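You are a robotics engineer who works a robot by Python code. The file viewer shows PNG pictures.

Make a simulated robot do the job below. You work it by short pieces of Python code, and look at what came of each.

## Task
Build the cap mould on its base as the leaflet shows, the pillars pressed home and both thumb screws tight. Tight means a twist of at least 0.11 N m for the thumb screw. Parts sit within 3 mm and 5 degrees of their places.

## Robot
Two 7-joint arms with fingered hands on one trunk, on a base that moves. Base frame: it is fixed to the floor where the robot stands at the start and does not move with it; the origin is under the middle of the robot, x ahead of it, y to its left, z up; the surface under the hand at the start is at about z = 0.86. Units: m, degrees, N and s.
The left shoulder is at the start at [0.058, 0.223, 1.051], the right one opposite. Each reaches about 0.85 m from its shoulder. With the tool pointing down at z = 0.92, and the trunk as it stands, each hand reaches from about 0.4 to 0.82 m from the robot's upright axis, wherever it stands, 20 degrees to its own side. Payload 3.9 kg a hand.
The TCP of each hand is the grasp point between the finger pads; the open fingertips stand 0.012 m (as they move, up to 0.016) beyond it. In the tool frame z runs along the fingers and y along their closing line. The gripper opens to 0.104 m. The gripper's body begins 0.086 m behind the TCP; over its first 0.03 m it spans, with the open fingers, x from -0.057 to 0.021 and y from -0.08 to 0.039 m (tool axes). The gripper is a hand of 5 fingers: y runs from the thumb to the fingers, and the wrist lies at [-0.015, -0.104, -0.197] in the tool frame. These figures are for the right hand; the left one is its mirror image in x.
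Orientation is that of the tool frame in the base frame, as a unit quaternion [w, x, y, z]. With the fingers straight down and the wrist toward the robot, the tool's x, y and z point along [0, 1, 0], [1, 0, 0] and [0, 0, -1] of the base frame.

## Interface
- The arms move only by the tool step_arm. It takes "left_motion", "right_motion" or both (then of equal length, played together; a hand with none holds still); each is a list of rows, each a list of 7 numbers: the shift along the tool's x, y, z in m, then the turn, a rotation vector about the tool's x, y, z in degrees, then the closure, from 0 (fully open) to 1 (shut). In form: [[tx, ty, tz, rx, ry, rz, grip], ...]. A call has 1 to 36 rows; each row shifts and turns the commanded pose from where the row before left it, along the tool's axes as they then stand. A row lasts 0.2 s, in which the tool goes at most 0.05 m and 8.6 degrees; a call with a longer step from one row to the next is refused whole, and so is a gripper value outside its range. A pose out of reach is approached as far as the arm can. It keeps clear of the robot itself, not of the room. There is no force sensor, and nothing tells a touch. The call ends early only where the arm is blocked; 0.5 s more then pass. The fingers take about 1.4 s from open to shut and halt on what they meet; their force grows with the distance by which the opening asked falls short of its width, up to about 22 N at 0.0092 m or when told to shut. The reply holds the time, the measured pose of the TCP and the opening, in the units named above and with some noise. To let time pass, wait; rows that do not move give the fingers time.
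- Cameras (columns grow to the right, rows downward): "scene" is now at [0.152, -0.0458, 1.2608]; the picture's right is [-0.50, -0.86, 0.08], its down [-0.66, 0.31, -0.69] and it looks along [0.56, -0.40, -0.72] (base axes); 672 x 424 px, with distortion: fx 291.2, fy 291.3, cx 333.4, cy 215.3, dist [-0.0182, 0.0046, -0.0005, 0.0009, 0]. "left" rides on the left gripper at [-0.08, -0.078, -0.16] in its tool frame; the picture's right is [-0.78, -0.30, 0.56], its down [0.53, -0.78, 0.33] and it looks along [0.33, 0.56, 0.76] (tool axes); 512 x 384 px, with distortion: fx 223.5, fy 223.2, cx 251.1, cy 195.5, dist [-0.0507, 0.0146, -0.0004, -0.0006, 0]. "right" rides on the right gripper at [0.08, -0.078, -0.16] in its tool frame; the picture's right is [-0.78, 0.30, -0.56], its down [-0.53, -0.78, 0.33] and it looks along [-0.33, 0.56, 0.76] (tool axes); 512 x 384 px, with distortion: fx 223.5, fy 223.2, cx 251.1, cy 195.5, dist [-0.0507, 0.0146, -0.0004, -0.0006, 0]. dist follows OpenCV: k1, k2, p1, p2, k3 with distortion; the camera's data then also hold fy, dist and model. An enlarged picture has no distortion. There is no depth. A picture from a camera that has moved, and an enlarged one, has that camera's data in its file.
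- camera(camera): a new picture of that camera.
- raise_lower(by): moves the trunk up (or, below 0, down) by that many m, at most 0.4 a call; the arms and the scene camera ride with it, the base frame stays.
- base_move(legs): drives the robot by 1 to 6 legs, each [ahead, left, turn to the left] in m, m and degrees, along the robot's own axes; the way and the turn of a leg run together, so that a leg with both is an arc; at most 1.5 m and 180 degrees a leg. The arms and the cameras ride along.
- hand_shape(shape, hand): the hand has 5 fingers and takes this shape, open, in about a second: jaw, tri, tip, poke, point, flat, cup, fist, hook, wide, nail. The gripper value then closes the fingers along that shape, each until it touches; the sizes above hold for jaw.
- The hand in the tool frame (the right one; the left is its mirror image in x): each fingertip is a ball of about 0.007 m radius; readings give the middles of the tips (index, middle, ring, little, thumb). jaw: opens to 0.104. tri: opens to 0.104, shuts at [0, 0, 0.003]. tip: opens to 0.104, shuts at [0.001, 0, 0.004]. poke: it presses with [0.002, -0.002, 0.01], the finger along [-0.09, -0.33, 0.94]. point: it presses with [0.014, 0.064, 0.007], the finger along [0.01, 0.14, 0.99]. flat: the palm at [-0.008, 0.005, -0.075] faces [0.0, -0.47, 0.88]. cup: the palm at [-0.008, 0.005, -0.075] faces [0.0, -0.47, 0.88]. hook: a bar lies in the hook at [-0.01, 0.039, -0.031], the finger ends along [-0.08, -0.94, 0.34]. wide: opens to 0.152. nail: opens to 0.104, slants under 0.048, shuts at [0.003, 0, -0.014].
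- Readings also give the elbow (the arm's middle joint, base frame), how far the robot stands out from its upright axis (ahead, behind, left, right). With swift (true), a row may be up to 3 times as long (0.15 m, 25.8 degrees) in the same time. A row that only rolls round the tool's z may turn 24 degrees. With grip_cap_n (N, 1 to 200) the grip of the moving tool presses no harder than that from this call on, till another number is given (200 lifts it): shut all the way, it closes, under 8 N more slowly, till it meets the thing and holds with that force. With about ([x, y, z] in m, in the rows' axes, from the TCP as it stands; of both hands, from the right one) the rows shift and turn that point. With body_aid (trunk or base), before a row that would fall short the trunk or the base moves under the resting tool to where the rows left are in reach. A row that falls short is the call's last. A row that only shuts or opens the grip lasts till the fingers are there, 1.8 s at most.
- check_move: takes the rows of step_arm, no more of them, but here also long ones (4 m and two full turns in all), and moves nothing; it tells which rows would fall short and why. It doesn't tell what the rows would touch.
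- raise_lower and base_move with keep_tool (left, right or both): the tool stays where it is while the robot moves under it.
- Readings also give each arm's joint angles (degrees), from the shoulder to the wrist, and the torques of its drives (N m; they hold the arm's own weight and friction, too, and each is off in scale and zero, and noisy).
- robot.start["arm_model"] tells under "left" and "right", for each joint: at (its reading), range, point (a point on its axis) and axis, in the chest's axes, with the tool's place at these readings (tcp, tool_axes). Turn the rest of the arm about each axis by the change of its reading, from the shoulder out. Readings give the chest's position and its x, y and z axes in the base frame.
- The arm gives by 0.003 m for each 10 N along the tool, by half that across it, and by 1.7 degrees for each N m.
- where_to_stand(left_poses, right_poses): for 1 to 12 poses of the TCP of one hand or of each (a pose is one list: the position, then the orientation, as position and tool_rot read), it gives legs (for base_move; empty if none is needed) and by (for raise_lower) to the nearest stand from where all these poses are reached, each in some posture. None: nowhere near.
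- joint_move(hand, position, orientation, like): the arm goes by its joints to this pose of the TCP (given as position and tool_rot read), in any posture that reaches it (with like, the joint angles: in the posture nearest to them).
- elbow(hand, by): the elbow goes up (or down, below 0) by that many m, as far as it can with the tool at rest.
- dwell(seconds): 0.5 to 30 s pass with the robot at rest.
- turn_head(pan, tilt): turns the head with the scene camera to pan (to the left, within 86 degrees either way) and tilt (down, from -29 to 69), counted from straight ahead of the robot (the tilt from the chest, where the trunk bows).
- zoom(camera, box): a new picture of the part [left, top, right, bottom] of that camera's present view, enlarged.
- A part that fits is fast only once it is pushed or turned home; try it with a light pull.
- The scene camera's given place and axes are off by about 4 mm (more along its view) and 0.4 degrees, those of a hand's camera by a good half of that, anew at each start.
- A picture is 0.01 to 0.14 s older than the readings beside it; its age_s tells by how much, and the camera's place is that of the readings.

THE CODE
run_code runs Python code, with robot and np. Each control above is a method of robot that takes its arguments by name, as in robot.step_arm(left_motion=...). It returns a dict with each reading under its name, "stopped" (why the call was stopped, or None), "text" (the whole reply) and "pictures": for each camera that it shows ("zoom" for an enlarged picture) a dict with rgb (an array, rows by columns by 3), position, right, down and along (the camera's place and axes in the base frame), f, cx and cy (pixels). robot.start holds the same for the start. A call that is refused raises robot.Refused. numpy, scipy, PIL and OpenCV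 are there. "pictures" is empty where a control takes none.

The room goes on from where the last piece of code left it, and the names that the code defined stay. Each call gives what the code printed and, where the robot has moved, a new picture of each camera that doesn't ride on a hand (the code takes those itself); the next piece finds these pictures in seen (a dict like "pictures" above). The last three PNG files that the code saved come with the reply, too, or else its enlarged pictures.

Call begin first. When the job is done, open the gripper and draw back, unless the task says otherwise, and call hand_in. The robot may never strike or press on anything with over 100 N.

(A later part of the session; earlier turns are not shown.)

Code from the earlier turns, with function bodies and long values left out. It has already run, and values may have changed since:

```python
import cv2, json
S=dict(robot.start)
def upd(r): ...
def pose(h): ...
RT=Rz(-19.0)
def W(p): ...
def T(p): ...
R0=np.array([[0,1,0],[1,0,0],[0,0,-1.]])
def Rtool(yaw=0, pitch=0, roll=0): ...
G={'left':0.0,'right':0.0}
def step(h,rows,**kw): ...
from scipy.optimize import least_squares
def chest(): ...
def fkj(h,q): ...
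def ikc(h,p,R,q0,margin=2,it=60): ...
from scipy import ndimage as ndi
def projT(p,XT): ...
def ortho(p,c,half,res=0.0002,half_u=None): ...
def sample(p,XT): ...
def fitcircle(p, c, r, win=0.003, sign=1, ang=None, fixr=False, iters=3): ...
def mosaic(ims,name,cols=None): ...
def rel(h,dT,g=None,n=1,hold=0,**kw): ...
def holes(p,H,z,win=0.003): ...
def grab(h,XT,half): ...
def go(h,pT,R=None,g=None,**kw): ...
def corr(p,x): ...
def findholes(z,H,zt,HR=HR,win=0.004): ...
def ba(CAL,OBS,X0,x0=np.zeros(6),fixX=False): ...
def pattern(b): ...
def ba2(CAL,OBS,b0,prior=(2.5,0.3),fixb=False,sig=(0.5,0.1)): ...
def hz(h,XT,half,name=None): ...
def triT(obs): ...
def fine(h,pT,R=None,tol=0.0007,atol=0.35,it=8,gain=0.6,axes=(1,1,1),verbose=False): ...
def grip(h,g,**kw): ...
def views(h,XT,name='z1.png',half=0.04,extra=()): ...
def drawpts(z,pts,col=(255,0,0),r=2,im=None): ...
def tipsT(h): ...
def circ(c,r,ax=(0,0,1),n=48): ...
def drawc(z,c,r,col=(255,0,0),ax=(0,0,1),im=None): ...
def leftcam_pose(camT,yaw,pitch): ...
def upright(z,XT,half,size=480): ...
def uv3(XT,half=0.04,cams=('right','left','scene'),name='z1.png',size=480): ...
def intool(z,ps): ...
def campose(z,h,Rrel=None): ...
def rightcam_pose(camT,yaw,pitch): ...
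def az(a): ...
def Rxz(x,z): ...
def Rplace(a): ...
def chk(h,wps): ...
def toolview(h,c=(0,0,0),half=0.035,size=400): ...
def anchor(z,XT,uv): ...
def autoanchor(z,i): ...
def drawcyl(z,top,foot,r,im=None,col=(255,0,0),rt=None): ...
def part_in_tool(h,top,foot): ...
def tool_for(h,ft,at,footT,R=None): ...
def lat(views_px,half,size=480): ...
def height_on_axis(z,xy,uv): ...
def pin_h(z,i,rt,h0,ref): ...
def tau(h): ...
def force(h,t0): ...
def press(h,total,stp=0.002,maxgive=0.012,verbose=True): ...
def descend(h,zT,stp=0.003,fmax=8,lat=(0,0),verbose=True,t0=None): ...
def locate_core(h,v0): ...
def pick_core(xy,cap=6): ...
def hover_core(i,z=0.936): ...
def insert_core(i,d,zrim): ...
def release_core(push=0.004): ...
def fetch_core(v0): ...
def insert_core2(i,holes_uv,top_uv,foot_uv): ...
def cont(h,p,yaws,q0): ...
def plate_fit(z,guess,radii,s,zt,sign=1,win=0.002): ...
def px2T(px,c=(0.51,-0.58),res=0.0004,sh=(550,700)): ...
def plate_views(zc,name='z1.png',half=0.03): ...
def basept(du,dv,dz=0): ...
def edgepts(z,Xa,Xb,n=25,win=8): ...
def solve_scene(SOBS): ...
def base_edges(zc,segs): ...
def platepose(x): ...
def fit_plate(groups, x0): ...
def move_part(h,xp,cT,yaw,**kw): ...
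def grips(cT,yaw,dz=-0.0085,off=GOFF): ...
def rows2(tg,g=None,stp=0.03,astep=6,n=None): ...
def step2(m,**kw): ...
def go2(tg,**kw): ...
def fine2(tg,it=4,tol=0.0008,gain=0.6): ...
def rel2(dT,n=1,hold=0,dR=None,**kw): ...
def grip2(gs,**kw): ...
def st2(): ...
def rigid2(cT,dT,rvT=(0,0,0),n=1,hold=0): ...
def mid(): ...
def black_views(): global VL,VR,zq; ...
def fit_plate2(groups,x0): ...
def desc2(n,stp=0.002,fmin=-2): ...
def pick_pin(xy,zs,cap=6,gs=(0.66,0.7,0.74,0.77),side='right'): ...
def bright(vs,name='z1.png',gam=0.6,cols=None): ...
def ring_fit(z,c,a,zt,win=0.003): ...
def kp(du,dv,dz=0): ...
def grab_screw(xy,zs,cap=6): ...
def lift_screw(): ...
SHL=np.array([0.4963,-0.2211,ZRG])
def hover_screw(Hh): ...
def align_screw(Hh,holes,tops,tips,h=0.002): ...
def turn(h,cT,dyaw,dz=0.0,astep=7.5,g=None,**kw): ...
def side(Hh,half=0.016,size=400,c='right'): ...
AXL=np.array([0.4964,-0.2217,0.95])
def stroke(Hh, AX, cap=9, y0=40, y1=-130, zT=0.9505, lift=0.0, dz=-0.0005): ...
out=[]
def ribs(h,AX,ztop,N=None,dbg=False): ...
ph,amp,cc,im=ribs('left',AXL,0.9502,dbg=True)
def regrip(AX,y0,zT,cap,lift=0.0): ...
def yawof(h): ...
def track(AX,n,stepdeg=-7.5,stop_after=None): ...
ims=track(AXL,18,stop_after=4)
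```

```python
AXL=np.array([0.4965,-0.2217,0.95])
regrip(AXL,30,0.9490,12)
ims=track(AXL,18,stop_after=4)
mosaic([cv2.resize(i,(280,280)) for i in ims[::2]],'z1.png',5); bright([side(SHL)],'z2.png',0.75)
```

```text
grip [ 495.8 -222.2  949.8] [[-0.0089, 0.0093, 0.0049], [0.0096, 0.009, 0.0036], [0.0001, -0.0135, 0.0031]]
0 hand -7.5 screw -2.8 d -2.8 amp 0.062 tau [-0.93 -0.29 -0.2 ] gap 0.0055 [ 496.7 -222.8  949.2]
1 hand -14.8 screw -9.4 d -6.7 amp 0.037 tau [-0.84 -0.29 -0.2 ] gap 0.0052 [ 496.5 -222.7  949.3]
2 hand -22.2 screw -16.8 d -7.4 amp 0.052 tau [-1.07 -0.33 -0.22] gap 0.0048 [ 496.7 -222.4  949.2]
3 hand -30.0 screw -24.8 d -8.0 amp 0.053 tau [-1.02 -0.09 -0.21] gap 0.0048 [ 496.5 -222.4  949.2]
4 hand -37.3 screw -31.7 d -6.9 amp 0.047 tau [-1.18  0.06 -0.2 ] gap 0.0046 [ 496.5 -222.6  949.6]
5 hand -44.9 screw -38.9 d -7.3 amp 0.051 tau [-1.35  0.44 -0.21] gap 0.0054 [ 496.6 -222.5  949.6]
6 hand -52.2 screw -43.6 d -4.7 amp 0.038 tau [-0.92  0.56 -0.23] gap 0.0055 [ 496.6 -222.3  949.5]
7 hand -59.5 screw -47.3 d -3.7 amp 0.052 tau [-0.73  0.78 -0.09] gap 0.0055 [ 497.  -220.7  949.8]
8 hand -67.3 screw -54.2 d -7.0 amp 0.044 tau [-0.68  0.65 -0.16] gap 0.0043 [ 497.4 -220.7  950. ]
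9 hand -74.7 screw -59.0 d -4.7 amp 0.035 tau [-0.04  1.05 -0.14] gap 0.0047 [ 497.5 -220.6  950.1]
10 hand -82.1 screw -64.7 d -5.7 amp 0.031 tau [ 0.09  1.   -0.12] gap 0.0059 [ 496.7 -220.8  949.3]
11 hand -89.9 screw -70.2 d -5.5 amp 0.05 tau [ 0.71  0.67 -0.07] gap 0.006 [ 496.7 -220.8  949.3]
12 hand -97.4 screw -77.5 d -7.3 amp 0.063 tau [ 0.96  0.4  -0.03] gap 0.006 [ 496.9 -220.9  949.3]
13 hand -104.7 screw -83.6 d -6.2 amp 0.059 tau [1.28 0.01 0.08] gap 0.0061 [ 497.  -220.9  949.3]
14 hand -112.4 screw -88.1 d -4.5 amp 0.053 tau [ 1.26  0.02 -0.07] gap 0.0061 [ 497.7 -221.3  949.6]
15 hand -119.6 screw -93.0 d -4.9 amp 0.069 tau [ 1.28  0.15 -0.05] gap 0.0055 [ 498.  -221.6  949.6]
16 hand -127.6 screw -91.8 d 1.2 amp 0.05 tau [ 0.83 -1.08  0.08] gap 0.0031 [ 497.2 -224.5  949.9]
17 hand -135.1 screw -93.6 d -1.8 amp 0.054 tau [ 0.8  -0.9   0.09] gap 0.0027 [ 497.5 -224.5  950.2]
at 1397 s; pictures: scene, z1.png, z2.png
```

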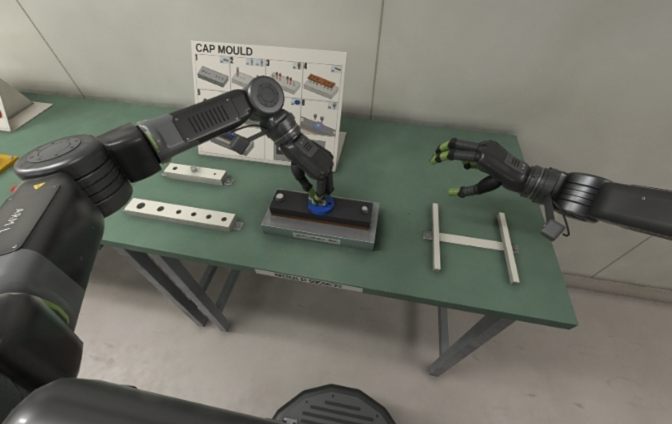

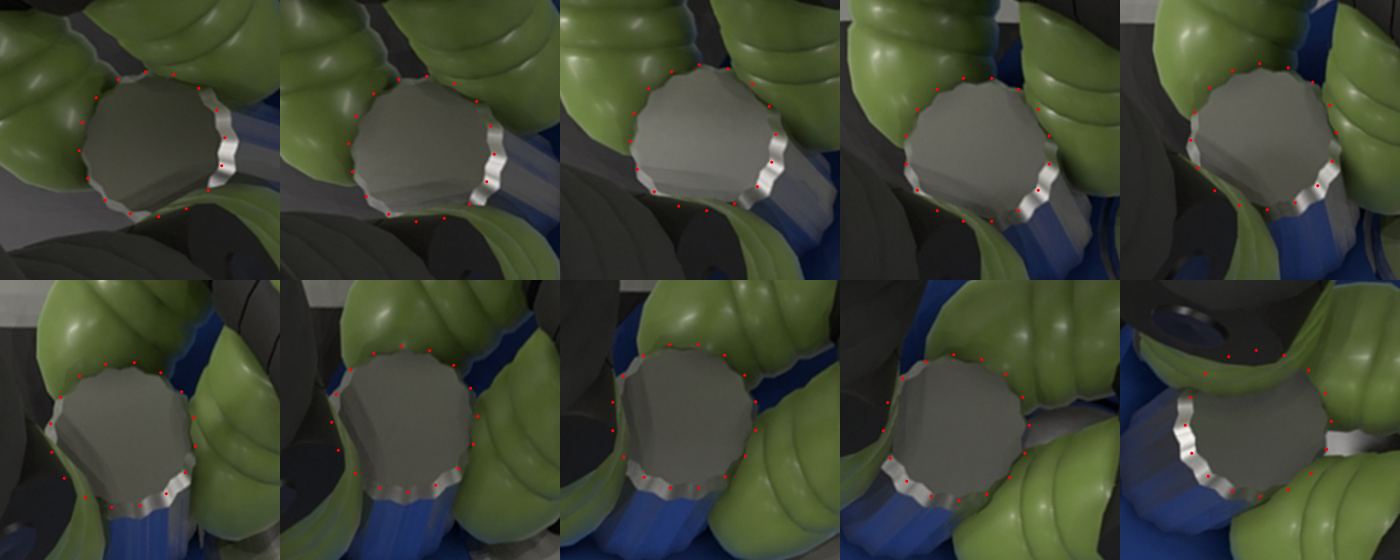

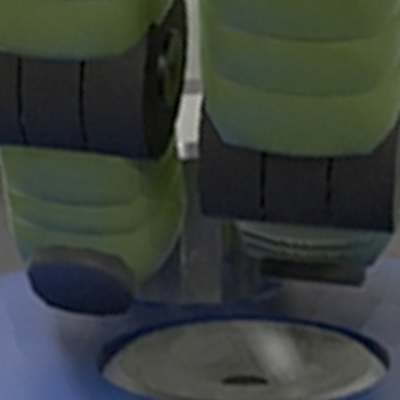

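```python
print([S['left_fingertips'][i] for i in(0,1,4)])
def twist(AX,n,stepdeg=-5,xlim=0.006):
    ph0,amp,cc,im=ribs('left',AX,0.9497); tot=0; y0=yawof('left'); ims=[im]; taus=[tau('left')]
    for k in range(n):
        p,R=pose('left'); rv=np.degrees(R.T@np.array([0,0,np.radians(stepdeg)]))
        step('left',[[0,0,0]+[float(x) for x in rv]+[G['left']],[0,0,0,0,0,0,G['left']]])
        ph,amp,cc,im=ribs('left',AX,0.9497); d=(ph-ph0-stepdeg/2+11.25)%22.5-11.25+stepdeg/2; ph0=ph; tot+=d; ims.append(im); taus.append(tau('left'))
        tp_=np.array(S['left_fingertips'])[[0,1,4]]*1000
        print(k,'hand',round(yawof('left')-y0,1),'screw',round(tot,1),'amp',round(amp,3),'tau',tau('left')[4:],'tips',tp_[:,:2].ravel(),np.round(T(pose('left')[0])*1000,1))
        if abs(tp_[2,0])>xlim*1000: break
    return ims,np.array(taus)
regrip(AXL,10,0.9488,200)
ims,ts=twist(AXL,14)
mosaic([cv2.resize(i,(280,280)) for i in ims],'z1.png',5); bright([side(SHL)],'z2.png',0.75)
```

```text
[[-0.01, 0.0078, 0.0044], [0.009, 0.006, 0.0023], [0.008, -0.006, 0.0004]]
grip [ 495.4 -220.4  948.7] [[-0.0079, 0.0118, 0.0032], [0.0097, 0.0091, 0.0005], [0.0003, -0.0094, 0.0022]]
0 hand -4.6 screw -0.1 amp 0.061 tau [-1.34  0.48 -0.13] tips [ -8.7  11.9  10.9   7.4  -0.9 -10.4] [ 494.2 -220.   949.2]
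1 hand -9.7 screw 5.8 amp 0.02 tau [-1.31  0.67 -0.04] tips [-8.6 12.7  9.1  6.7 -3.  -8.9] [ 496.1 -219.1  949.1]
2 hand -14.7 screw 3.6 amp 0.011 tau [-0.98  1.16  0.01] tips [ -9.3  14.1   9.1   6.7  -2.3 -10.2] [ 496.2 -219.   949. ]
3 hand -19.7 screw 0.6 amp 0.021 tau [-1.1   1.2  -0.07] tips [ -9.3  14.1   9.8   7.3  -2.3 -10.2] [ 496.1 -219.   948.9]
4 hand -24.5 screw -0.1 amp 0.029 tau [-1.03  1.19 -0.06] tips [-9.3 14.1  9.8  6.4  0.  -8.6] [ 496.1 -218.7  948.7]
5 hand -29.4 screw 8.0 amp 0.01 tau [-1.    1.45 -0.08] tips [-9.3 14.1  9.8  6.4  0.  -8.6] [ 495.6 -219.2  947.6]
6 hand -34.4 screw 13.6 amp 0.045 tau [-0.84  1.55 -0.16] tips [-9.3 14.1  8.5  4.9  0.  -8.6] [ 495.5 -218.4  950.2]
7 hand -39.2 screw 16.5 amp 0.017 tau [-0.55  1.77 -0.12] tips [-9.6 13.3  9.9  4.8  0.  -8.6] [ 495.7 -218.   950.2]
8 hand -44.4 screw 21.9 amp 0.007 tau [ 0.86  0.51 -0.03] tips [-8.2  9.6  8.4  8.9  7.1  0.1] [ 499.8 -219.4  948.6]
at 1414 s; pictures: scene, z1.png, z2.png
```

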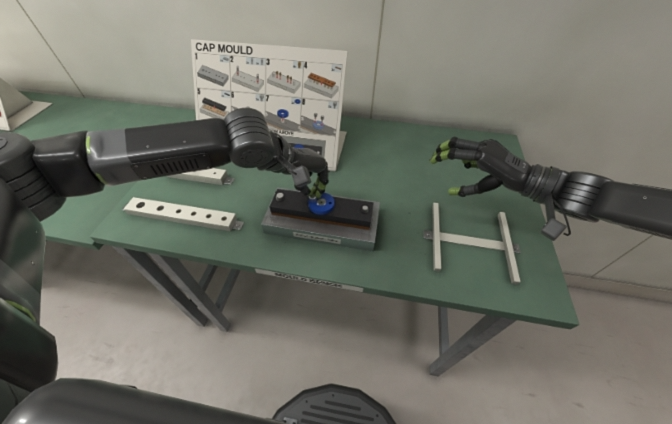

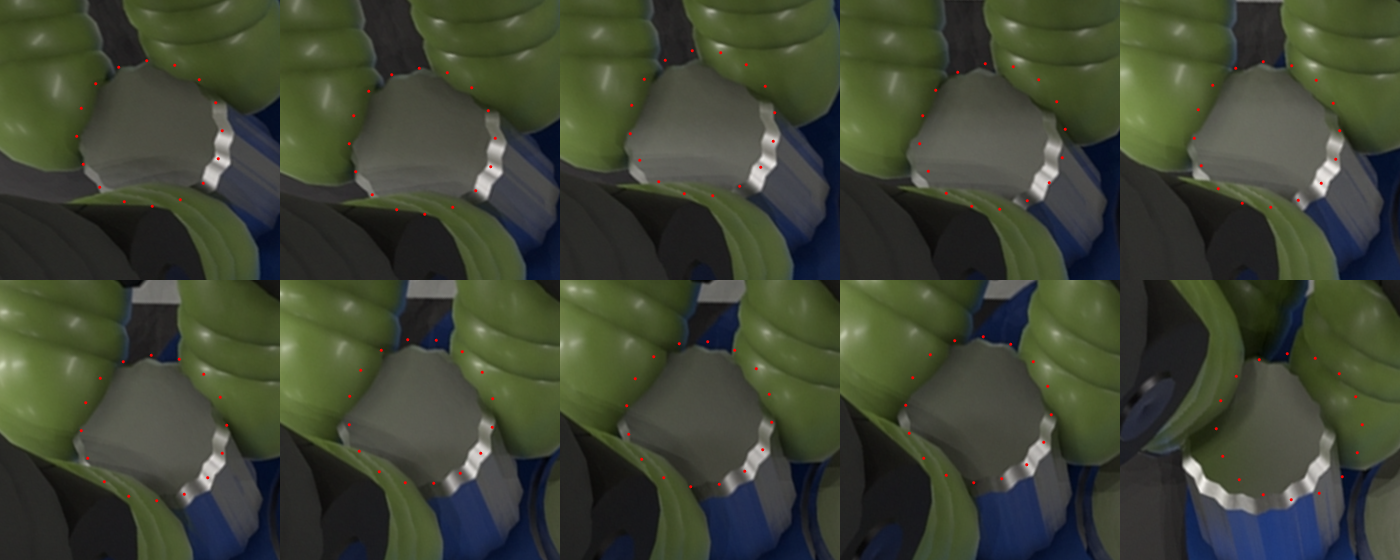

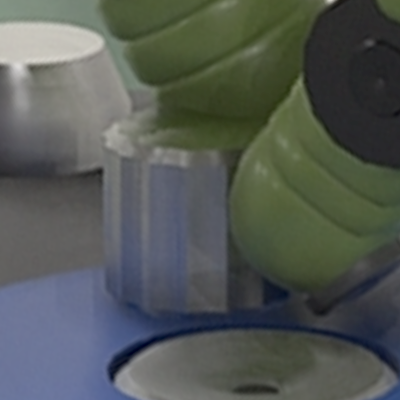

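```python
def leave():
    step('left',[[0,0,0,0,0,0,g] for g in (0.9,0.84,0.8,0.76,0.74,0.74)]); rel('left',[0,0,0.022],n=3)
def rib_angle(Hh,h='left',ztop=0.9497):
    z=hz(h,[Hh[0],Hh[1],ztop],0.014); res=0.00005
    best=None
    o=ortho(z,[Hh[0],Hh[1],ztop],0.014,res).astype(np.float32); n=o.shape[0]
    sm=cv2.GaussianBlur(o,(0,0),1.5); gr=np.sqrt(sum(cv2.Sobel(sm[...,k],cv2.CV_32F,1,0)**2+cv2.Sobel(sm[...,k],cv2.CV_32F,0,1)**2 for k in range(3)))/8
    gr=cv2.GaussianBlur(np.minimum(gr,5),(0,0),1.5); th=np.radians(np.arange(0,360,1.0))
    def score(x):
        r=(x[3]+x[4]*np.cos(16*(th-np.radians(x[2]))))*1e-3/res
        return -ndi.map_coordinates(gr,[n/2-.5-x[0]*1e-3/res-np.cos(th)*r,n/2-.5-x[1]*1e-3/res-np.sin(th)*r],order=1).mean()
    c=min(([a,b,0,6.75,0] for a in np.arange(-3,3.01,.2) for b in np.arange(-3,3.01,.2)),key=score)
    from scipy.optimize import minimize
    cands=[minimize(lambda y:score(np.r_[y,0.17]),[c[0],c[1],p0,6.75],method='Nelder-Mead',options=dict(initial_simplex=np.array([c[0],c[1],p0,6.75])+np.vstack([np.zeros(4),np.diag([.2,.2,3,.1])]),xatol=.01,fatol=1e-4)) for p0 in np.arange(0,22.5,4.5)]
    s=min(cands,key=lambda s:s.fun); x=s.x; im=(255*(np.clip(o,0,255)/255)**0.7).astype(np.uint8)
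    for j in range(16):
        a=np.radians(x[2]+22.5*j); r=(x[3]+0.17)*1e-3/res
        cv2.circle(im,(int(n/2-x[1]*1e-3/res-np.sin(a)*r),int(n/2-x[0]*1e-3/res-np.cos(a)*r)),3,(255,0,0),-1)
    return x[2]%22.5,np.round(x,2),round(-s.fun,2),im
def look(Hh):
    go('left',[Hh[0],Hh[1]+0.005,0.985],Rtool(0),g=0.6,astep=8); upd(robot.dwell(seconds=0.5))
    a=rib_angle(Hh); print('rib angle',round(a[0],1),a[1],a[2]); return a
leave(); a0=look(SHL); s0=side(SHL,size=560); mosaic([a0[3],255*(s0['rgb']/255.)**0.75],'z1.png')
```

```text
rib angle 0.5 [0.15 0.11 0.47 7.32] 3.93
at 1420 s; pictures: scene, z1.png
```

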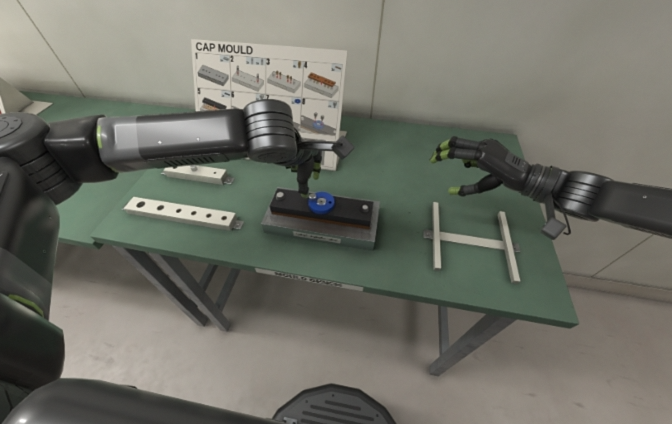

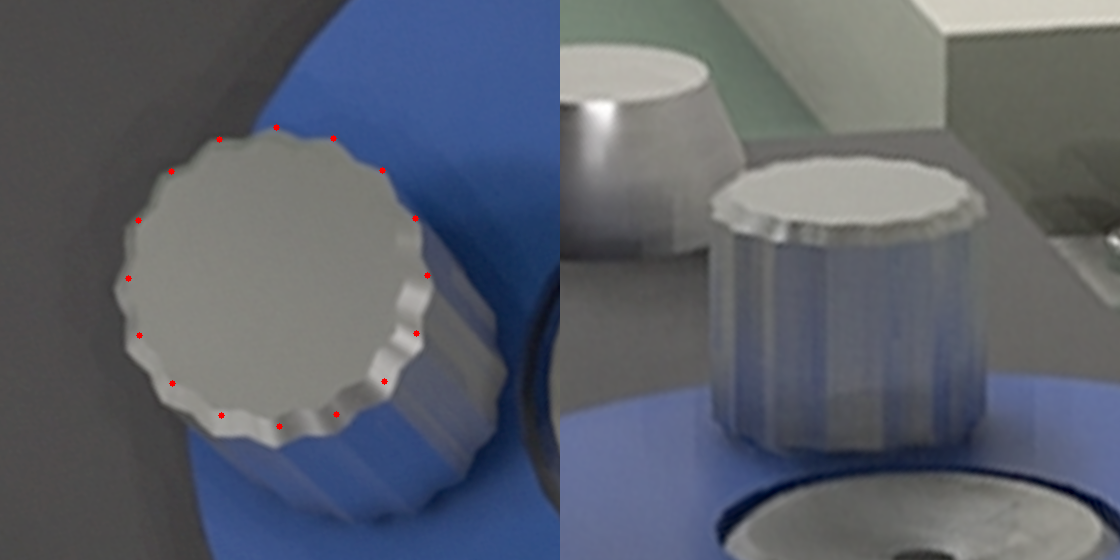

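```python
def attempt(Hh,AX,cap,deg,y0=5,zT=0.9478,astep=4,off=(0,0),log=True):
    c=np.array([AX[0]+off[0],AX[1]+off[1]])
    go('left',[c[0],c[1],0.968],Rtool(y0+3),g=0.76); fine('left',[c[0],c[1],0.968],Rtool(y0+3),it=2,tol=0.001,gain=0.5)
    p=T(pose('left')[0]); go('left',[c[0],c[1],zT+0.001],Rtool(y0),stp=0.005)
    step('left',[[0,0,0,0,0,0,g] for g in (0.8,0.83)],grip_cap_n=cap); grip('left',1.0,grip_cap_n=cap)
    rel('left',[0,0,-0.0015],hold=1)
    def pr(s): print(s,np.round(T(pose('left')[0])*1000,1),round(yawof('left'),1),np.round(np.array(S['left_fingertips'])[[0,1,4]].ravel()*1000,1),tau('left')[3:])
    pr(' grip')
    n=max(1,int(round(abs(deg)/20)))
    for k in range(n):
        p,R=pose('left'); m=int(np.ceil(abs(deg)/n/astep)); rv=R.T@np.array([0,0,deg/n/m])
        step('left',[[0,0,0]+[float(x) for x in rv]+[1.0]]*m); 
        if log or k==n-1: pr(' turn')
        if abs(S['left_fingertips'][4][0])>0.006: break
    tv=toolview('left',(0,0,0.004),0.02,400); sv=side(Hh,0.02)
    leave(); return tv,sv
prev=a0[0]; ims=[]
for cap,deg in ((12,-20),(15,-20),(18,-20)):
    ims+=attempt(SHL,AXL,cap,deg); a=look(SHL); print('cap',cap,'turned',round((prev-a[0]+3)%22.5-3,1)); prev=a[0]
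bright(ims,gam=0.75,cols=2)
```

```text
grip [ 495.7 -222.   947.9] 5.0 [ -7.8  11.3   2.8   9.1  11.4   2.3   0.3 -10.3   2.1] [ 0.19 -1.16  0.34 -0.07]
 turn [ 494.3 -220.6  946.9] -14.6 [ -7.8  11.3   2.8   8.6   9.6   2.4  -2.9 -11.2   2.2] [-0.16 -1.13  0.66 -0.12]
rib angle 0.4 [ 0.09 -0.59  0.44  7.34] 3.92
cap 12 turned 0.0
 grip [ 496.9 -223.   948.4] 4.9 [ -8.4   8.7   3.6   8.2   9.2   2.5  -0.4 -12.1   1.9] [ 0.75 -0.34  0.03 -0.15]
 turn [ 495.8 -221.8  947.9] -15.1 [ -8.4   8.7   3.6   8.9   9.1   3.   -3.  -12.    2.3] [ 0.63 -0.24  0.3  -0.21]
rib angle 0.1 [-0.22 -1.93 22.62  7.31] 3.79
cap 15 turned 0.3
 grip [ 494.3 -219.6  950.7] 5.2 [ -8.1  11.6   5.    8.9   6.9   0.6   0.5 -10.6   2. ] [-0.31 -1.15  0.6   0.02]
 turn [ 495.1 -219.3  950. ] -14.6 [ -7.7  13.3   4.1   8.9   4.7   1.1  -2.2 -11.8   2.1] [ 0.5  -0.51  1.16 -0.1 ]
rib angle 22.4 [-0.79 -1.1  -0.09  7.71] 4.97
cap 18 turned 0.2
at 1457 s; pictures: scene, z1.png
```

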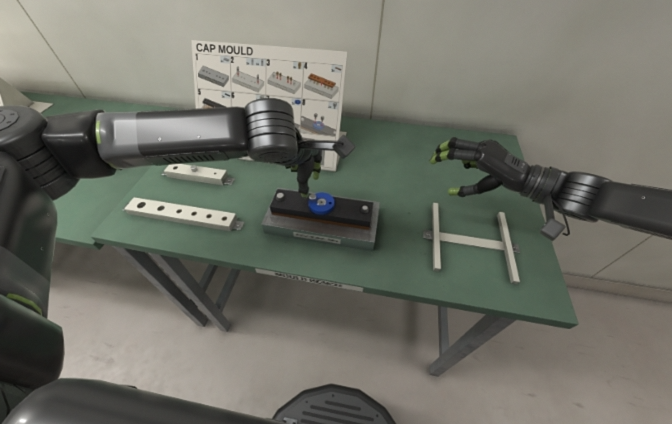

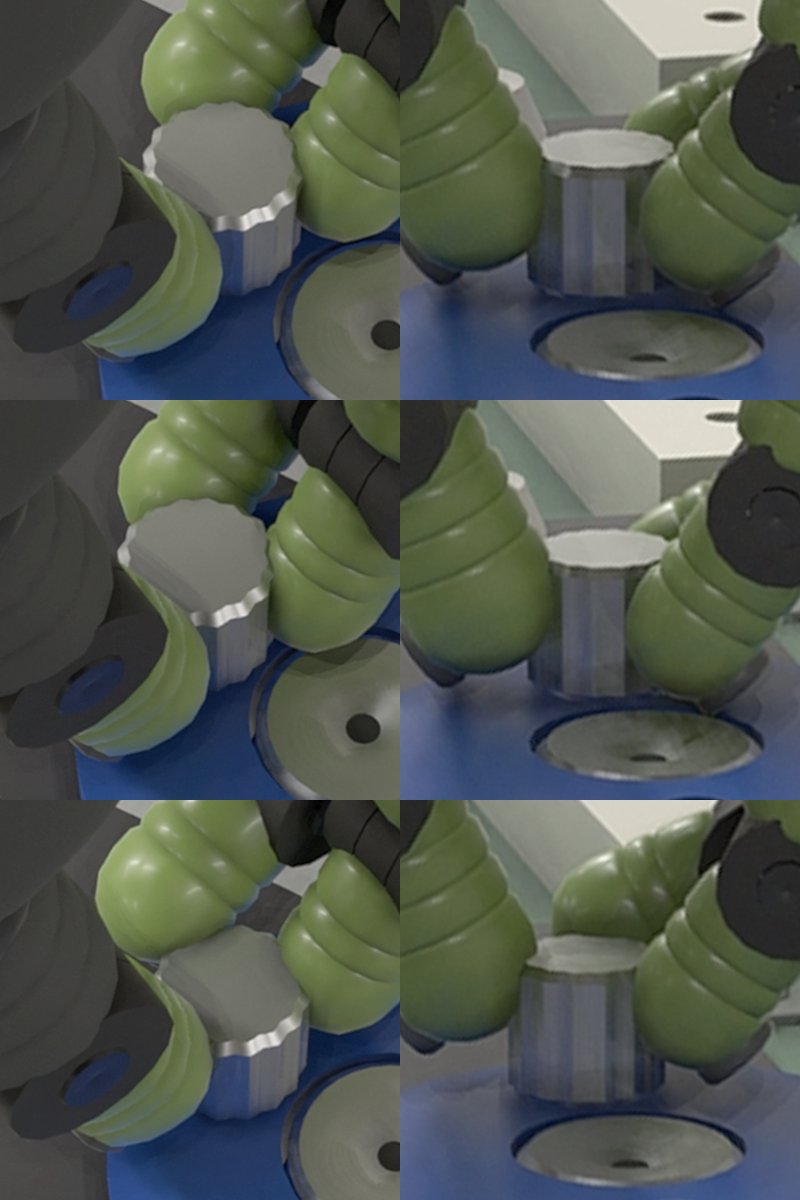

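```python
def attempt2(Hh,AX,cap,deg,pre=0.006,y0=5,astep=4,chunk=15):
    c=np.array(AX[:2])
    go('left',[c[0],c[1],0.968],Rtool(y0+3),g=0.76); fine('left',[c[0],c[1],0.968],Rtool(y0+3),it=2,tol=0.001,gain=0.5)
    go('left',[c[0],c[1],0.9492],Rtool(y0),stp=0.005); t0=tau('left')
    def pr(s): print(s,np.round(T(pose('left')[0])*1000,1),round(yawof('left'),1),np.round(np.array(S['left_fingertips'])[[0,1,4]].ravel()*1000,1),tau('left')[3:],np.round(force('left',t0),1))
    step('left',[[0,0,0,0,0,0,g] for g in (0.8,0.83)],grip_cap_n=6); grip('left',1.0,grip_cap_n=6)
    rel('left',[0,0,-pre],n=3,hold=1); pr(' pre ')
    step('left',[[0,0,0,0,0,0,1.0]]*5,grip_cap_n=cap); pr(' grip')
    n=max(1,int(round(abs(deg)/chunk))); out=[]
    for k in range(n):
        p,R=pose('left'); m=int(np.ceil(abs(deg)/n/astep)); rv=R.T@np.array([0,0,deg/n/m])
        step('left',[[0,0,0]+[float(x) for x in rv]+[1.0]]*m); pr(' turn')
        if abs(S['left_fingertips'][4][0])>0.0065 or T(pose('left')[0])[2]>0.9525: break
    tv=toolview('left',(0,0,0.004),0.02,400); sv=side(Hh,0.02)
    step('left',[[0,0,0,0,0,0,1.0]]*2,grip_cap_n=6); rel('left',[0,0,pre-0.001],n=2)
    leave(); return tv,sv
ims=[]
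for cap,deg in ((200,-30),(16,-60)):
    ims+=attempt2(SHL,AXL,cap,deg); a=look(SHL); print('cap',cap,'turned',round((prev-a[0]+3)%22.5-3,1)); prev=a[0]
bright(ims,gam=0.75,cols=2)
```

```text
pre  [ 494.4 -222.8  948. ] 4.8 [ -7.9  11.8   5.    8.7  12.    2.7   0.1 -11.1   2.8] [ 0.22 -0.25  0.25 -0.13] [-2.   0.6  8.5]
 grip [ 494.  -222.9  947.7] 4.7 [ -8.8  10.1   3.1   9.2  10.7   3.    0.1 -10.4   2. ] [-0.59 -0.54  0.32 -0.06] [-4.3  0.7  9.4]
 turn [ 494.2 -221.6  947.8] -10.1 [-8.8 10.1  3.1 10.5  9.7  2.7 -3.1 -9.1  2.5] [ 0.07 -0.63  1.23 -0.01] [-6.   5.7  8.8]
 turn [ 495.4 -220.6  946.3] -24.6 [-8.8 10.1  3.1 10.   7.6  2.8 -4.7 -9.4  2. ] [ 1.58 -0.1   1.59 -0.07] [-2.7  7.3  5.9]
rib angle 19.0 [-0.29 -1.77 19.04  7.72] 4.98
cap 200 turned 3.4
 pre  [ 495.1 -220.6  948.6] 5.0 [ -9.7  11.9   3.7   8.6   8.8   3.5   0.2 -11.8   3.3] [-1.15 -0.74  0.39 -0.13] [-5.4  0.9  9.4]
 grip [ 494.9 -221.   948.4] 5.0 [ -7.   10.4   3.2   8.3   7.6   2.4  -0.7 -11.    3.6] [-0.73 -0.83  0.33 -0.08] [-5.   0.7  8.8]
 turn [ 495.2 -221.   948.6] -9.9 [ -9.4  12.3   3.7  10.4   7.1   2.6  -1.9 -10.8   2.6] [-0.58 -1.11  0.87 -0.1 ] [-6.9  3.7  8.2]
 turn [ 496.7 -219.1  947.3] -24.3 [ -8.1  12.3   3.8   8.4   6.2   1.9  -4.2 -10.4   3. ] [ 0.03 -0.63  1.41 -0.17] [-6.   6.6  8.2]
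 turn [ 498.  -218.7  948.1] -39.6 [-8.1 12.3  3.8 10.1  5.1  2.6 -2.  -9.9  3.1] [ 1.08 -0.19  1.25 -0.17] [-3.2  7.3  7.8]
 turn [ 501.2 -220.   947.5] -54.6 [-9.4 11.1  3.1  8.7  7.4  3.2  5.4 -2.1 -0.5] [ 3.86  1.12 -1.    0.  ] [10.6  1.5  2.7]
rib angle 15.7 [-0.75 -1.08 -6.84  7.72] 4.97
cap 16 turned 3.4
at 1495 s; pictures: scene, z1.png
```

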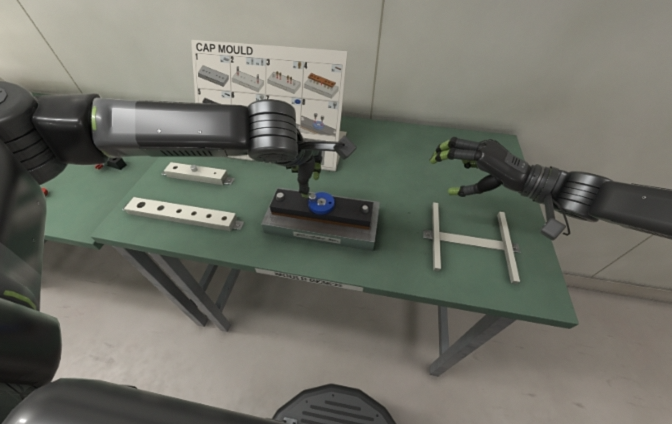

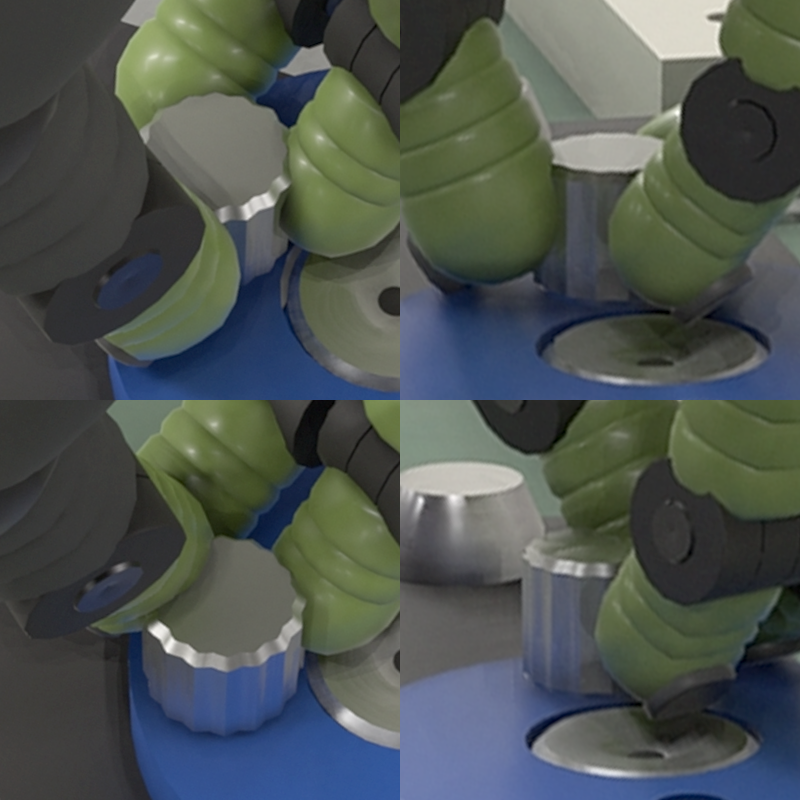

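```python
def Jw(h,q,pt=None):
    P,Rt,J,pts=fkj(h,np.array(q,float)); c,C=chest(); M=RT.T@C
    return np.vstack([M@J[:3],M@J[3:]/0.3]).T     # 7x6: torques = J^T-like map of (F,T) the hand exerts, bench axes
sig=np.array([.5,.5,.3,.3,.08,.08,.03])
c_,C_=chest(); q=np.array(S['left_joint angles'])
for yw in (20,0,-30,-60,-90):
    q,ok=ikc('left',C_.T@(W([0.4965,-0.2217,0.948])-c_),C_.T@Rtool(yw),q)
    A=Jw('left',q); Pm=(A/sig[:,None]).T@(A/sig[:,None])+np.diag([0,0,0,1/.05**2,1/.05**2,0])
    print(yw,np.round(q),np.sqrt(np.diag(np.linalg.inv(Pm))))
tt=[]
for k in range(6): upd(robot.dwell(seconds=0.5)); tt.append(tau('left'))
print(np.std(tt,0))
```

```text
20 [  91.   34. -103.  108.   49.  -83.  100.] [0.5987 0.3801 0.7872 0.0492 0.0489 0.0453]
0 [  92.   40. -104.  110.   49.  -68.   82.] [0.6533 0.4077 0.8356 0.0491 0.049  0.0452]
-30 [  95.   45. -107.  107.   63.  -45.   44.] [0.6876 0.5241 0.8854 0.0489 0.0493 0.0472]
-60 [  94.   45. -107.   96.  101.  -39.  -16.] [0.5177 0.5689 0.7997 0.0489 0.0495 0.0509]
-90 [ 88.  40. -97.  81. 121. -59. -61.] [0.3945 0.5206 0.6767 0.0486 0.0496 0.0467]
[0.1134 0.1492 0.0537 0.0672 0.009  0.0107 0.0069]
at 1498 s; pictures: scene
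```

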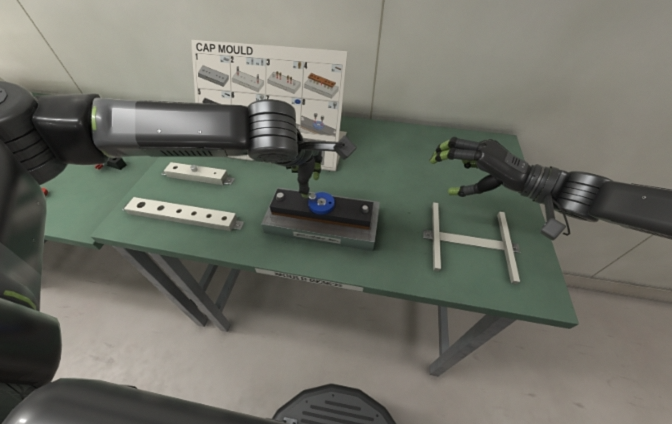

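```python
V=uv3(HC_:=np.array([0.4965,-0.2415,0.94]),0.05,name=None); bright(V)
```

```text
at 1498 s; pictures: z1.png
```

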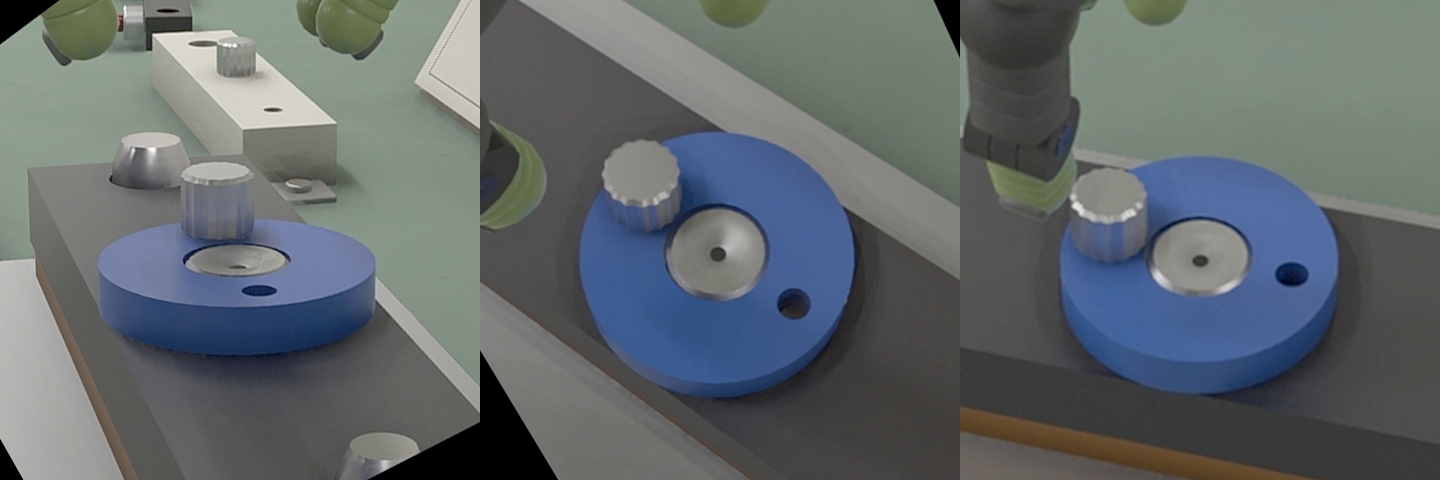

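```python
q=np.array(S['left_joint angles'],float); P,Rt,J,pts=fkj('left',q)
print(q)
ax=J[3:].T/0.3
for i in range(7):
    a=Rt.T@ax[i]; p=Rt.T@(pts[i]-P); print(i+1,np.round(a,3),np.round(p,3),'dist',round(np.linalg.norm(np.cross(p,a)),3))
print(np.round(Jw('left',q),3))
m=robot.start['arm_model']['left']
print({k:(v if k not in('joints',) else [j['range'] for j in v]) for k,v in m.items()} if isinstance(m,dict) else m)
print({k:S[k] for k in S if k.startswith('left')})
```

```text
[  96.    41.7 -101.4  111.9   53.8  -70.7   78.7]
1 [-1.     0.006 -0.001] [ 0.014 -0.483 -0.225] dist 0.533
2 [ 0.001 -0.088 -0.996] [ 0.083 -0.484 -0.225] dist 0.47
3 [-0.669 -0.74   0.064] [ 0.149 -0.411 -0.231] dist 0.457
4 [ 0.146 -0.046  0.988] [ 0.288 -0.228 -0.243] dist 0.398
5 [ 0.926 -0.347 -0.153] [ 0.205 -0.176 -0.229] dist 0.209
6 [-0.196 -0.783  0.59 ] [ 0.015 -0.104 -0.197] dist 0.221
7 [-0.    -0.602 -0.799] [ 0.015 -0.071 -0.153] dist 0.038
[[ 0.225  0.002  0.483  0.009 -1.     0.001]
 [ 0.081  0.462  0.007 -0.088  0.     0.996]
 [ 0.146 -0.197  0.385 -0.738 -0.672 -0.065]
 [-0.319 -0.237 -0.02  -0.046  0.146 -0.988]
 [-0.18  -0.053 -0.092 -0.349  0.924  0.153]
 [ 0.03  -0.216  0.032 -0.782 -0.198 -0.591]
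 [ 0.012 -0.035  0.009 -0.602 -0.002  0.798]]
{'at': [111.92, 16.76, -58.36, 98.23, 67.73, -115.29, 69.75], 'range': [[-66.0, 170.0], [-23.0, 147.0], [-147.0, 147.0], [2.0, 144.0], [-164.0, 164.0], [-115.0, 115.0], [-172.0, 172.0]], 'point': [[0.0378, 0.1549, 0.0002], [0.0378, 0.2244, 0.0001], [0.125, 0.2528, 0.0353], [0.3292, 0.3027, 0.1292], [0.3375, 0.2241, 0.1885], [0.3176, 0.0498, 0.2959], [0.3577, 0.0497, 0.2582]], 'axis': [[-0.0002, -1.0, 0.0013], [-0.3752, 0.0013, 0.927], [-0.8876, -0.2886, -0.3589], [0.4595, -0.5033, -0.7318], [0.0968, 0.8474, -0.5221], [-0.6429, -0.3472, -0.6827], [-0.7283, 0.0012, 0.6852]], 'slides': [False, False, False, False, False, False, False], 'tcp': [0.4539, 0.0345, 0.1192], 'tool_axes': [[0.0001, 1.0, -0.0017], [0.9856, 0.0002, 0.1693], [0.1693, -0.0017, -0.9856]]}
{'left_position': [0.4002, -0.367, 0.9858], 'left_tool_rot': [-0.002, 0.813, 0.583, 0.0], 'left_finger_gap': 0.0395, 'left_shape': 'tri', 'left_fingertips': [[-0.0092, 0.0271, 0.0038], [0.009, 0.0275, 0.0038], [0.0258, -0.0068, -0.0547], [0.0362, -0.0084, -0.0619], [0.0009, -0.0279, 0.0024]], 'left_joint angles': [96.0, 41.7, -101.4, 111.9, 53.8, -70.7, 78.7], 'left_joint torques': [15.59, -0.23, 5.66, -0.02, -0.75, 0.34, -0.07], 'left_elbow': [0.2737, -0.0222, 1.2286], "left joints allow a turn about the tool's z of": [210.0, -120.0]}
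at 1498 s; pictures: none, as the robot has not moved
```

```python
def sweep(n,d=-4,g=None,nread=1,stopf=None):
    L=[]
    for k in range(n):
        p,R=pose('left'); rv=R.T@np.array([0,0,d]); gg=G['left'] if g is None else g
        step('left',[[0,0,0]+[float(x) for x in rv]+[gg]])
        ts=[tau('left')]
        for j in range(nread-1): step('left',[[0,0,0,0,0,0,gg]]); ts.append(tau('left'))
        L.append(dict(yaw=yawof('left'),p=T(pose('left')[0]),q=np.array(S['left_joint angles']),t=np.mean(ts,0),ts=np.array(ts),tips=np.array(S['left_fingertips']),R=pose('left')[1]))
        if stopf and stopf(L[-1]): break
    return L
Ls=[]
for rep in range(2):
    go('left',[AXL[0],AXL[1],0.972],Rtool(18),g=0.74); go('left',[AXL[0],AXL[1],0.972],Rtool(10),g=0.74)
    L=sweep(11,nread=2); Ls.append(L)
    for l in L: print(round(l['yaw'],1),np.round(l['p']*1000,1),l['q'],np.round(l['t'],3))
    print()
for a,b in zip(*Ls): print(np.round(a['t']-b['t'],3))
```

```text
5.8 [ 495.7 -222.7  971.6] [  95.7   39.1 -102.   111.4   52.8  -74.6   85.6] [15.645  0.28   5.73  -0.125 -0.78   0.25  -0.08 ]
1.8 [ 495.8 -222.3  971.5] [  95.4   40.6 -102.   112.    52.3  -71.5   81.9] [15.46   0.25   5.715  0.075 -0.715  0.33  -0.075]
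-2.3 [ 496.1 -221.3  970.3] [  95.4   41.7 -102.   112.    53.   -68.6   77.4] [15.11   0.12   5.82  -0.06  -0.705  0.4   -0.06 ]
-6.4 [ 495.8 -222.7  971.9] [  95.5   42.7 -101.8  111.9   54.1  -65.8   72.7] [15.605  0.32   5.81   0.21  -0.665  0.44  -0.07 ]
-10.2 [ 496.2 -221.9  972.3] [  96.3   43.4 -103.1  111.6   55.4  -62.5   68.8] [15.375 -0.195  5.785 -0.115 -0.635  0.475 -0.07 ]
-14.3 [ 496.3 -220.7  972.9] [  96.3   44.2 -103.1  111.    57.1  -59.6   63.6] [15.165 -0.65   5.915 -0.035 -0.67   0.46  -0.045]
-18.4 [ 494.7 -222.8  971.4] [  96.    45.2 -103.   110.7   58.8  -56.5   58.4] [15.2   -0.665  5.825  0.045 -0.62   0.53  -0.065]
-22.1 [ 496.3 -221.7  970.4] [  96.1   45.9 -103.   110.2   60.6  -54.1   53.3] [14.93  -0.465  5.85  -0.13  -0.58   0.65  -0.03 ]
-26.3 [ 495.6 -222.6  971.6] [  96.2   46.3 -103.   109.    64.3  -51.7   46.7] [15.52   0.175  6.09   0.02  -0.44   0.73  -0.075]
-30.1 [ 494.5 -222.8  971.4] [  96.1   46.9 -103.   108.2   67.2  -49.5   40.6] [15.055 -0.84   6.06  -0.115 -0.46   0.79  -0.04 ]
-34.4 [ 495.5 -223.1  971.8] [  96.    47.2 -103.   107.2   70.9  -47.6   33.8] [15.765  0.07   6.05  -0.135 -0.325  0.86  -0.075]

6.1 [ 497.  -219.6  970.8] [  97.5   39.4 -103.   112.3   53.2  -74.5   86.4] [15.89   0.025  5.65  -0.185 -0.745  0.24  -0.085]
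1.9 [ 496.7 -219.3  970.9] [  97.3   41.  -102.8  112.6   53.4  -71.2   82.2] [15.195 -0.135  5.83  -0.03  -0.76   0.3   -0.07 ]
-1.9 [ 496.4 -219.4  970.8] [  97.2   42.2 -102.9  112.9   53.3  -68.5   78.2] [15.095  0.015  5.58  -0.235 -0.7    0.405 -0.06 ]
-6.1 [ 496.3 -219.2  970.8] [  97.2   43.3 -102.8  112.8   54.2  -65.5   73.5] [14.97  -0.005  5.875 -0.25  -0.665  0.425 -0.04 ]
-10.2 [ 495.9 -219.4  970.6] [  97.1   44.2 -102.8  112.5   55.5  -62.7   68.7] [15.26   0.205  5.81   0.115 -0.655  0.505 -0.07 ]
-14.3 [ 497.2 -219.8  971.7] [  97.2   45.  -102.7  111.9   57.4  -59.8   63.4] [14.935 -0.755  5.935 -0.06  -0.65   0.51  -0.025]
-18.0 [ 495.8 -219.5  971.6] [  99.6   45.9 -104.4  111.8   60.5  -56.4   58.8] [15.11  -0.875  6.06  -0.355 -0.55   0.625 -0.08 ]
-22.1 [ 495.5 -219.3  971.3] [  99.5   46.7 -104.4  111.1   62.9  -53.8   52.9] [15.545 -0.215  6.005 -0.29  -0.5    0.68  -0.08 ]
-26.2 [ 496.  -219.2  969. ] [  99.3   47.2 -104.4  110.2   65.7  -51.3   46.9] [14.74  -0.19   5.9   -0.205 -0.46   0.745 -0.08 ]
-30.0 [ 495.9 -219.2  970.4] [  99.4   47.6 -104.3  109.2   69.1  -49.5   40.6] [15.515 -0.405  6.055 -0.09  -0.45   0.72  -0.045]
-34.1 [ 496.  -220.   970.9] [  99.2   48.  -104.2  108.4   71.9  -47.6   34.3] [15.01  -0.43   6.005 -0.09  -0.375  0.845 -0.03 ]

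[-0.245  0.255  0.08   0.06  -0.035  0.01   0.005]
[ 0.265  0.385 -0.115  0.105  0.045  0.03  -0.005]
[ 0.015  0.105  0.24   0.175 -0.005 -0.005  0.   ]
[ 0.635  0.325 -0.065  0.46   0.     0.015 -0.03 ]
[ 0.115 -0.4   -0.025 -0.23   0.02  -0.03   0.   ]
[ 0.23   0.105 -0.02   0.025 -0.02  -0.05  -0.02 ]
[ 0.09   0.21  -0.235  0.4   -0.07  -0.095  0.015]
[-0.615 -0.25  -0.155  0.16  -0.08  -0.03   0.05 ]
[ 0.78   0.365  0.19   0.225  0.02  -0.015  0.005]
[-0.46  -0.435  0.005 -0.025 -0.01   0.07   0.005]
[ 0.755  0.5    0.045 -0.045  0.05   0.015 -0.045]
at 1524 s; pictures: scene
```

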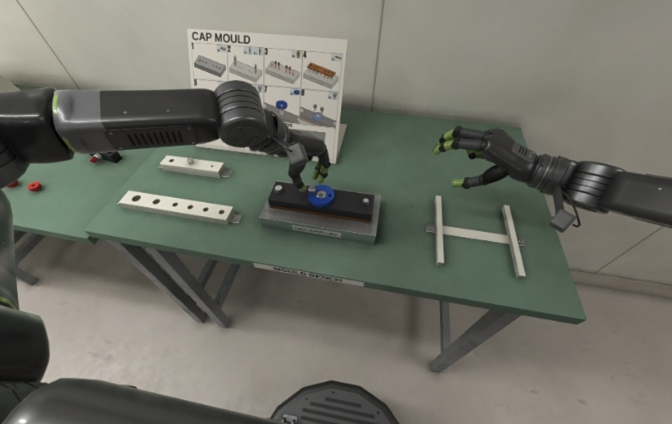

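```python
def basefit(Ls):
    Y=np.array([l['yaw'] for L in Ls for l in L]); Tq=np.array([l['t'] for L in Ls for l in L])
    return np.polyfit(Y,Tq,2)
BF=basefit(Ls)
def wrench(l,BF,sT=0.04):
    d=l['t']-np.polyval(BF,l['yaw']); A=Jw('left',l['q'])
    sg=np.sqrt(np.array([.35,.3,.12,.17,.035,.04,.018])**2+(0.04*d)**2)
    H=(A/sg[:,None]).T@(A/sg[:,None])+np.diag(1/np.array([30,30,30,sT,sT,2.])**2)
    w=np.linalg.solve(H,(A/sg[:,None]).T@(d/sg)); return w,np.sqrt(np.linalg.inv(H)[5,5]),d
def rep(L,BF):
    for l in L:
        w,s,d=wrench(l,BF); print(f"{l['yaw']:6.1f}",np.round(l['p']*1000,1),'tips',np.round(l['tips'][[0,1,4]].ravel()*1000,1),'F',np.round(w[:3],1),'T',np.round(w[3:],3),'+-',round(s,3),'d567',np.round(d[4:],2))
def attempt3(Hh,AX,cap,n=9,pre=0.006,off=(0,0),y0=10,zT=0.9492,gopen=0.76,gpre=(0.8,0.83),stopx=0.0065,d=-4):
    c=np.array(AX[:2])+off
    go('left',[c[0],c[1],0.968],Rtool(y0+5),g=gopen); fine('left',[c[0],c[1],0.968],Rtool(y0+3),it=2,tol=0.001,gain=0.5)
    go('left',[c[0],c[1],zT],Rtool(y0),stp=0.005); fine('left',[c[0],c[1],zT],Rtool(y0),it=2,tol=0.001,gain=0.5)
    step('left',[[0,0,0,0,0,0,g] for g in gpre],grip_cap_n=6); grip('left',1.0,grip_cap_n=6)
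    if pre: rel('left',[0,0,-pre],n=3,hold=1)
    step('left',[[0,0,0,0,0,0,1.0]]*5,grip_cap_n=cap)
    L=sweep(1,d=0,nread=2); t0=toolview('left',(0,0,0.004),0.02,400)
    x0=L[0]['tips'][4][0]
    L+=sweep(n,d=d,nread=2,stopf=lambda l:abs(l['tips'][4][0]-x0)>stopx or l['p'][2]>0.9528)
    tv=toolview('left',(0,0,0.004),0.02,400); sv=side(Hh,0.02)
    step('left',[[0,0,0,0,0,0,1.0]]*2,grip_cap_n=6)
    if pre: rel('left',[0,0,pre-0.001],n=2)
    step('left',[[0,0,0,0,0,0,g] for g in (0.9,0.84,0.8,gopen,gopen-.02,gopen-.02)]); rel('left',[0,0,0.022],n=3)
    return L,[t0,tv,sv]
L,ims=attempt3(SHL,AXL,200); rep(L,BF)
a=look(SHL); mosaic(ims+[cv2.resize(a[3],(400,400))],'z1.png')
```

```text
9.9 [ 496.3 -221.9  948.1] tips [ -8.7   9.4   3.8   9.1   9.    3.1   1.4 -10.7   2.5] F [ 5.1 -0.7 -9.7] T [ 0.021 -0.021  0.001] +- 0.03 d567 [0.03 0.14 0.02]
   6.1 [ 496.1 -221.7  948.1] tips [ -8.7   9.4   3.8   9.9   7.9   3.1   0.  -11.1   2.9] F [ 5.1 -2.9 -9.3] T [ 0.008 -0.025 -0.081] +- 0.031 d567 [0.02 0.61 0.03]
   2.3 [ 495.4 -221.1  947.8] tips [-11.1   9.2   4.6   9.7   8.4   3.3  -0.3 -11.    2.9] F [ 6.5 -3.2 -8. ] T [ 0.001 -0.017 -0.107] +- 0.031 d567 [-0.34  0.7   0.04]
  -1.9 [ 495.2 -221.5  948.9] tips [-11.4   8.    4.1   9.1   8.1   2.8  -0.3 -11.    2.9] F [ 6.6 -2.5 -9.2] T [ 0.007 -0.033 -0.083] +- 0.031 d567 [-0.31  0.43  0.01]
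  -5.6 [ 495.2 -221.2  948.9] tips [-11.4   8.    4.1   9.8   7.6   2.9  -2.  -11.7   3.3] F [ 6.8 -2.3 -7.7] T [ 0.    -0.018 -0.083] +- 0.031 d567 [-0.47  0.39  0.01]
  -9.9 [ 495.3 -221.1  948.8] tips [-11.4   8.    4.1   9.8   7.6   2.9  -2.  -11.7   3.3] F [ 6.8 -2.2 -7.9] T [-0.012 -0.013 -0.158] +- 0.031 d567 [-0.47  0.35 -0.07]
 -13.8 [ 495.8 -221.4  948.9] tips [ -9.5   5.8   3.   11.4   6.9   3.3  -2.3 -10.5   2.6] F [ 6.8 -1.2 -7.7] T [-0.017 -0.021 -0.058] +- 0.031 d567 [-0.55  0.05 -0.04]
 -17.9 [ 495.8 -221.   948.8] tips [-10.    7.1   2.8  12.1   7.2   2.8  -2.5  -8.8   3.1] F [ 7.  -0.2 -6.7] T [-0.007 -0.002  0.008] +- 0.031 d567 [-0.69 -0.23 -0.04]
 -21.8 [ 496.1 -220.7  948.6] tips [-9.9  6.8  4.1 12.1  5.8  3.2 -3.8 -9.4  2.8] F [ 7.7 -2.1 -7.5] T [-0.016 -0.009 -0.063] +- 0.031 d567 [-0.68  0.17 -0.05]
 -25.8 [ 494.3 -221.3  947.8] tips [-10.    7.7   3.6  10.9   6.4   3.7  -3.8  -9.4   2.8] F [ 5.8 -2.4 -7. ] T [-0.023  0.002 -0.055] +- 0.031 d567 [-0.38  0.21 -0.03]
rib angle 15.4 [ 1.45 -1.92 -7.14  7.71] 4.98
at 1551 s; pictures: scene, z1.png
```

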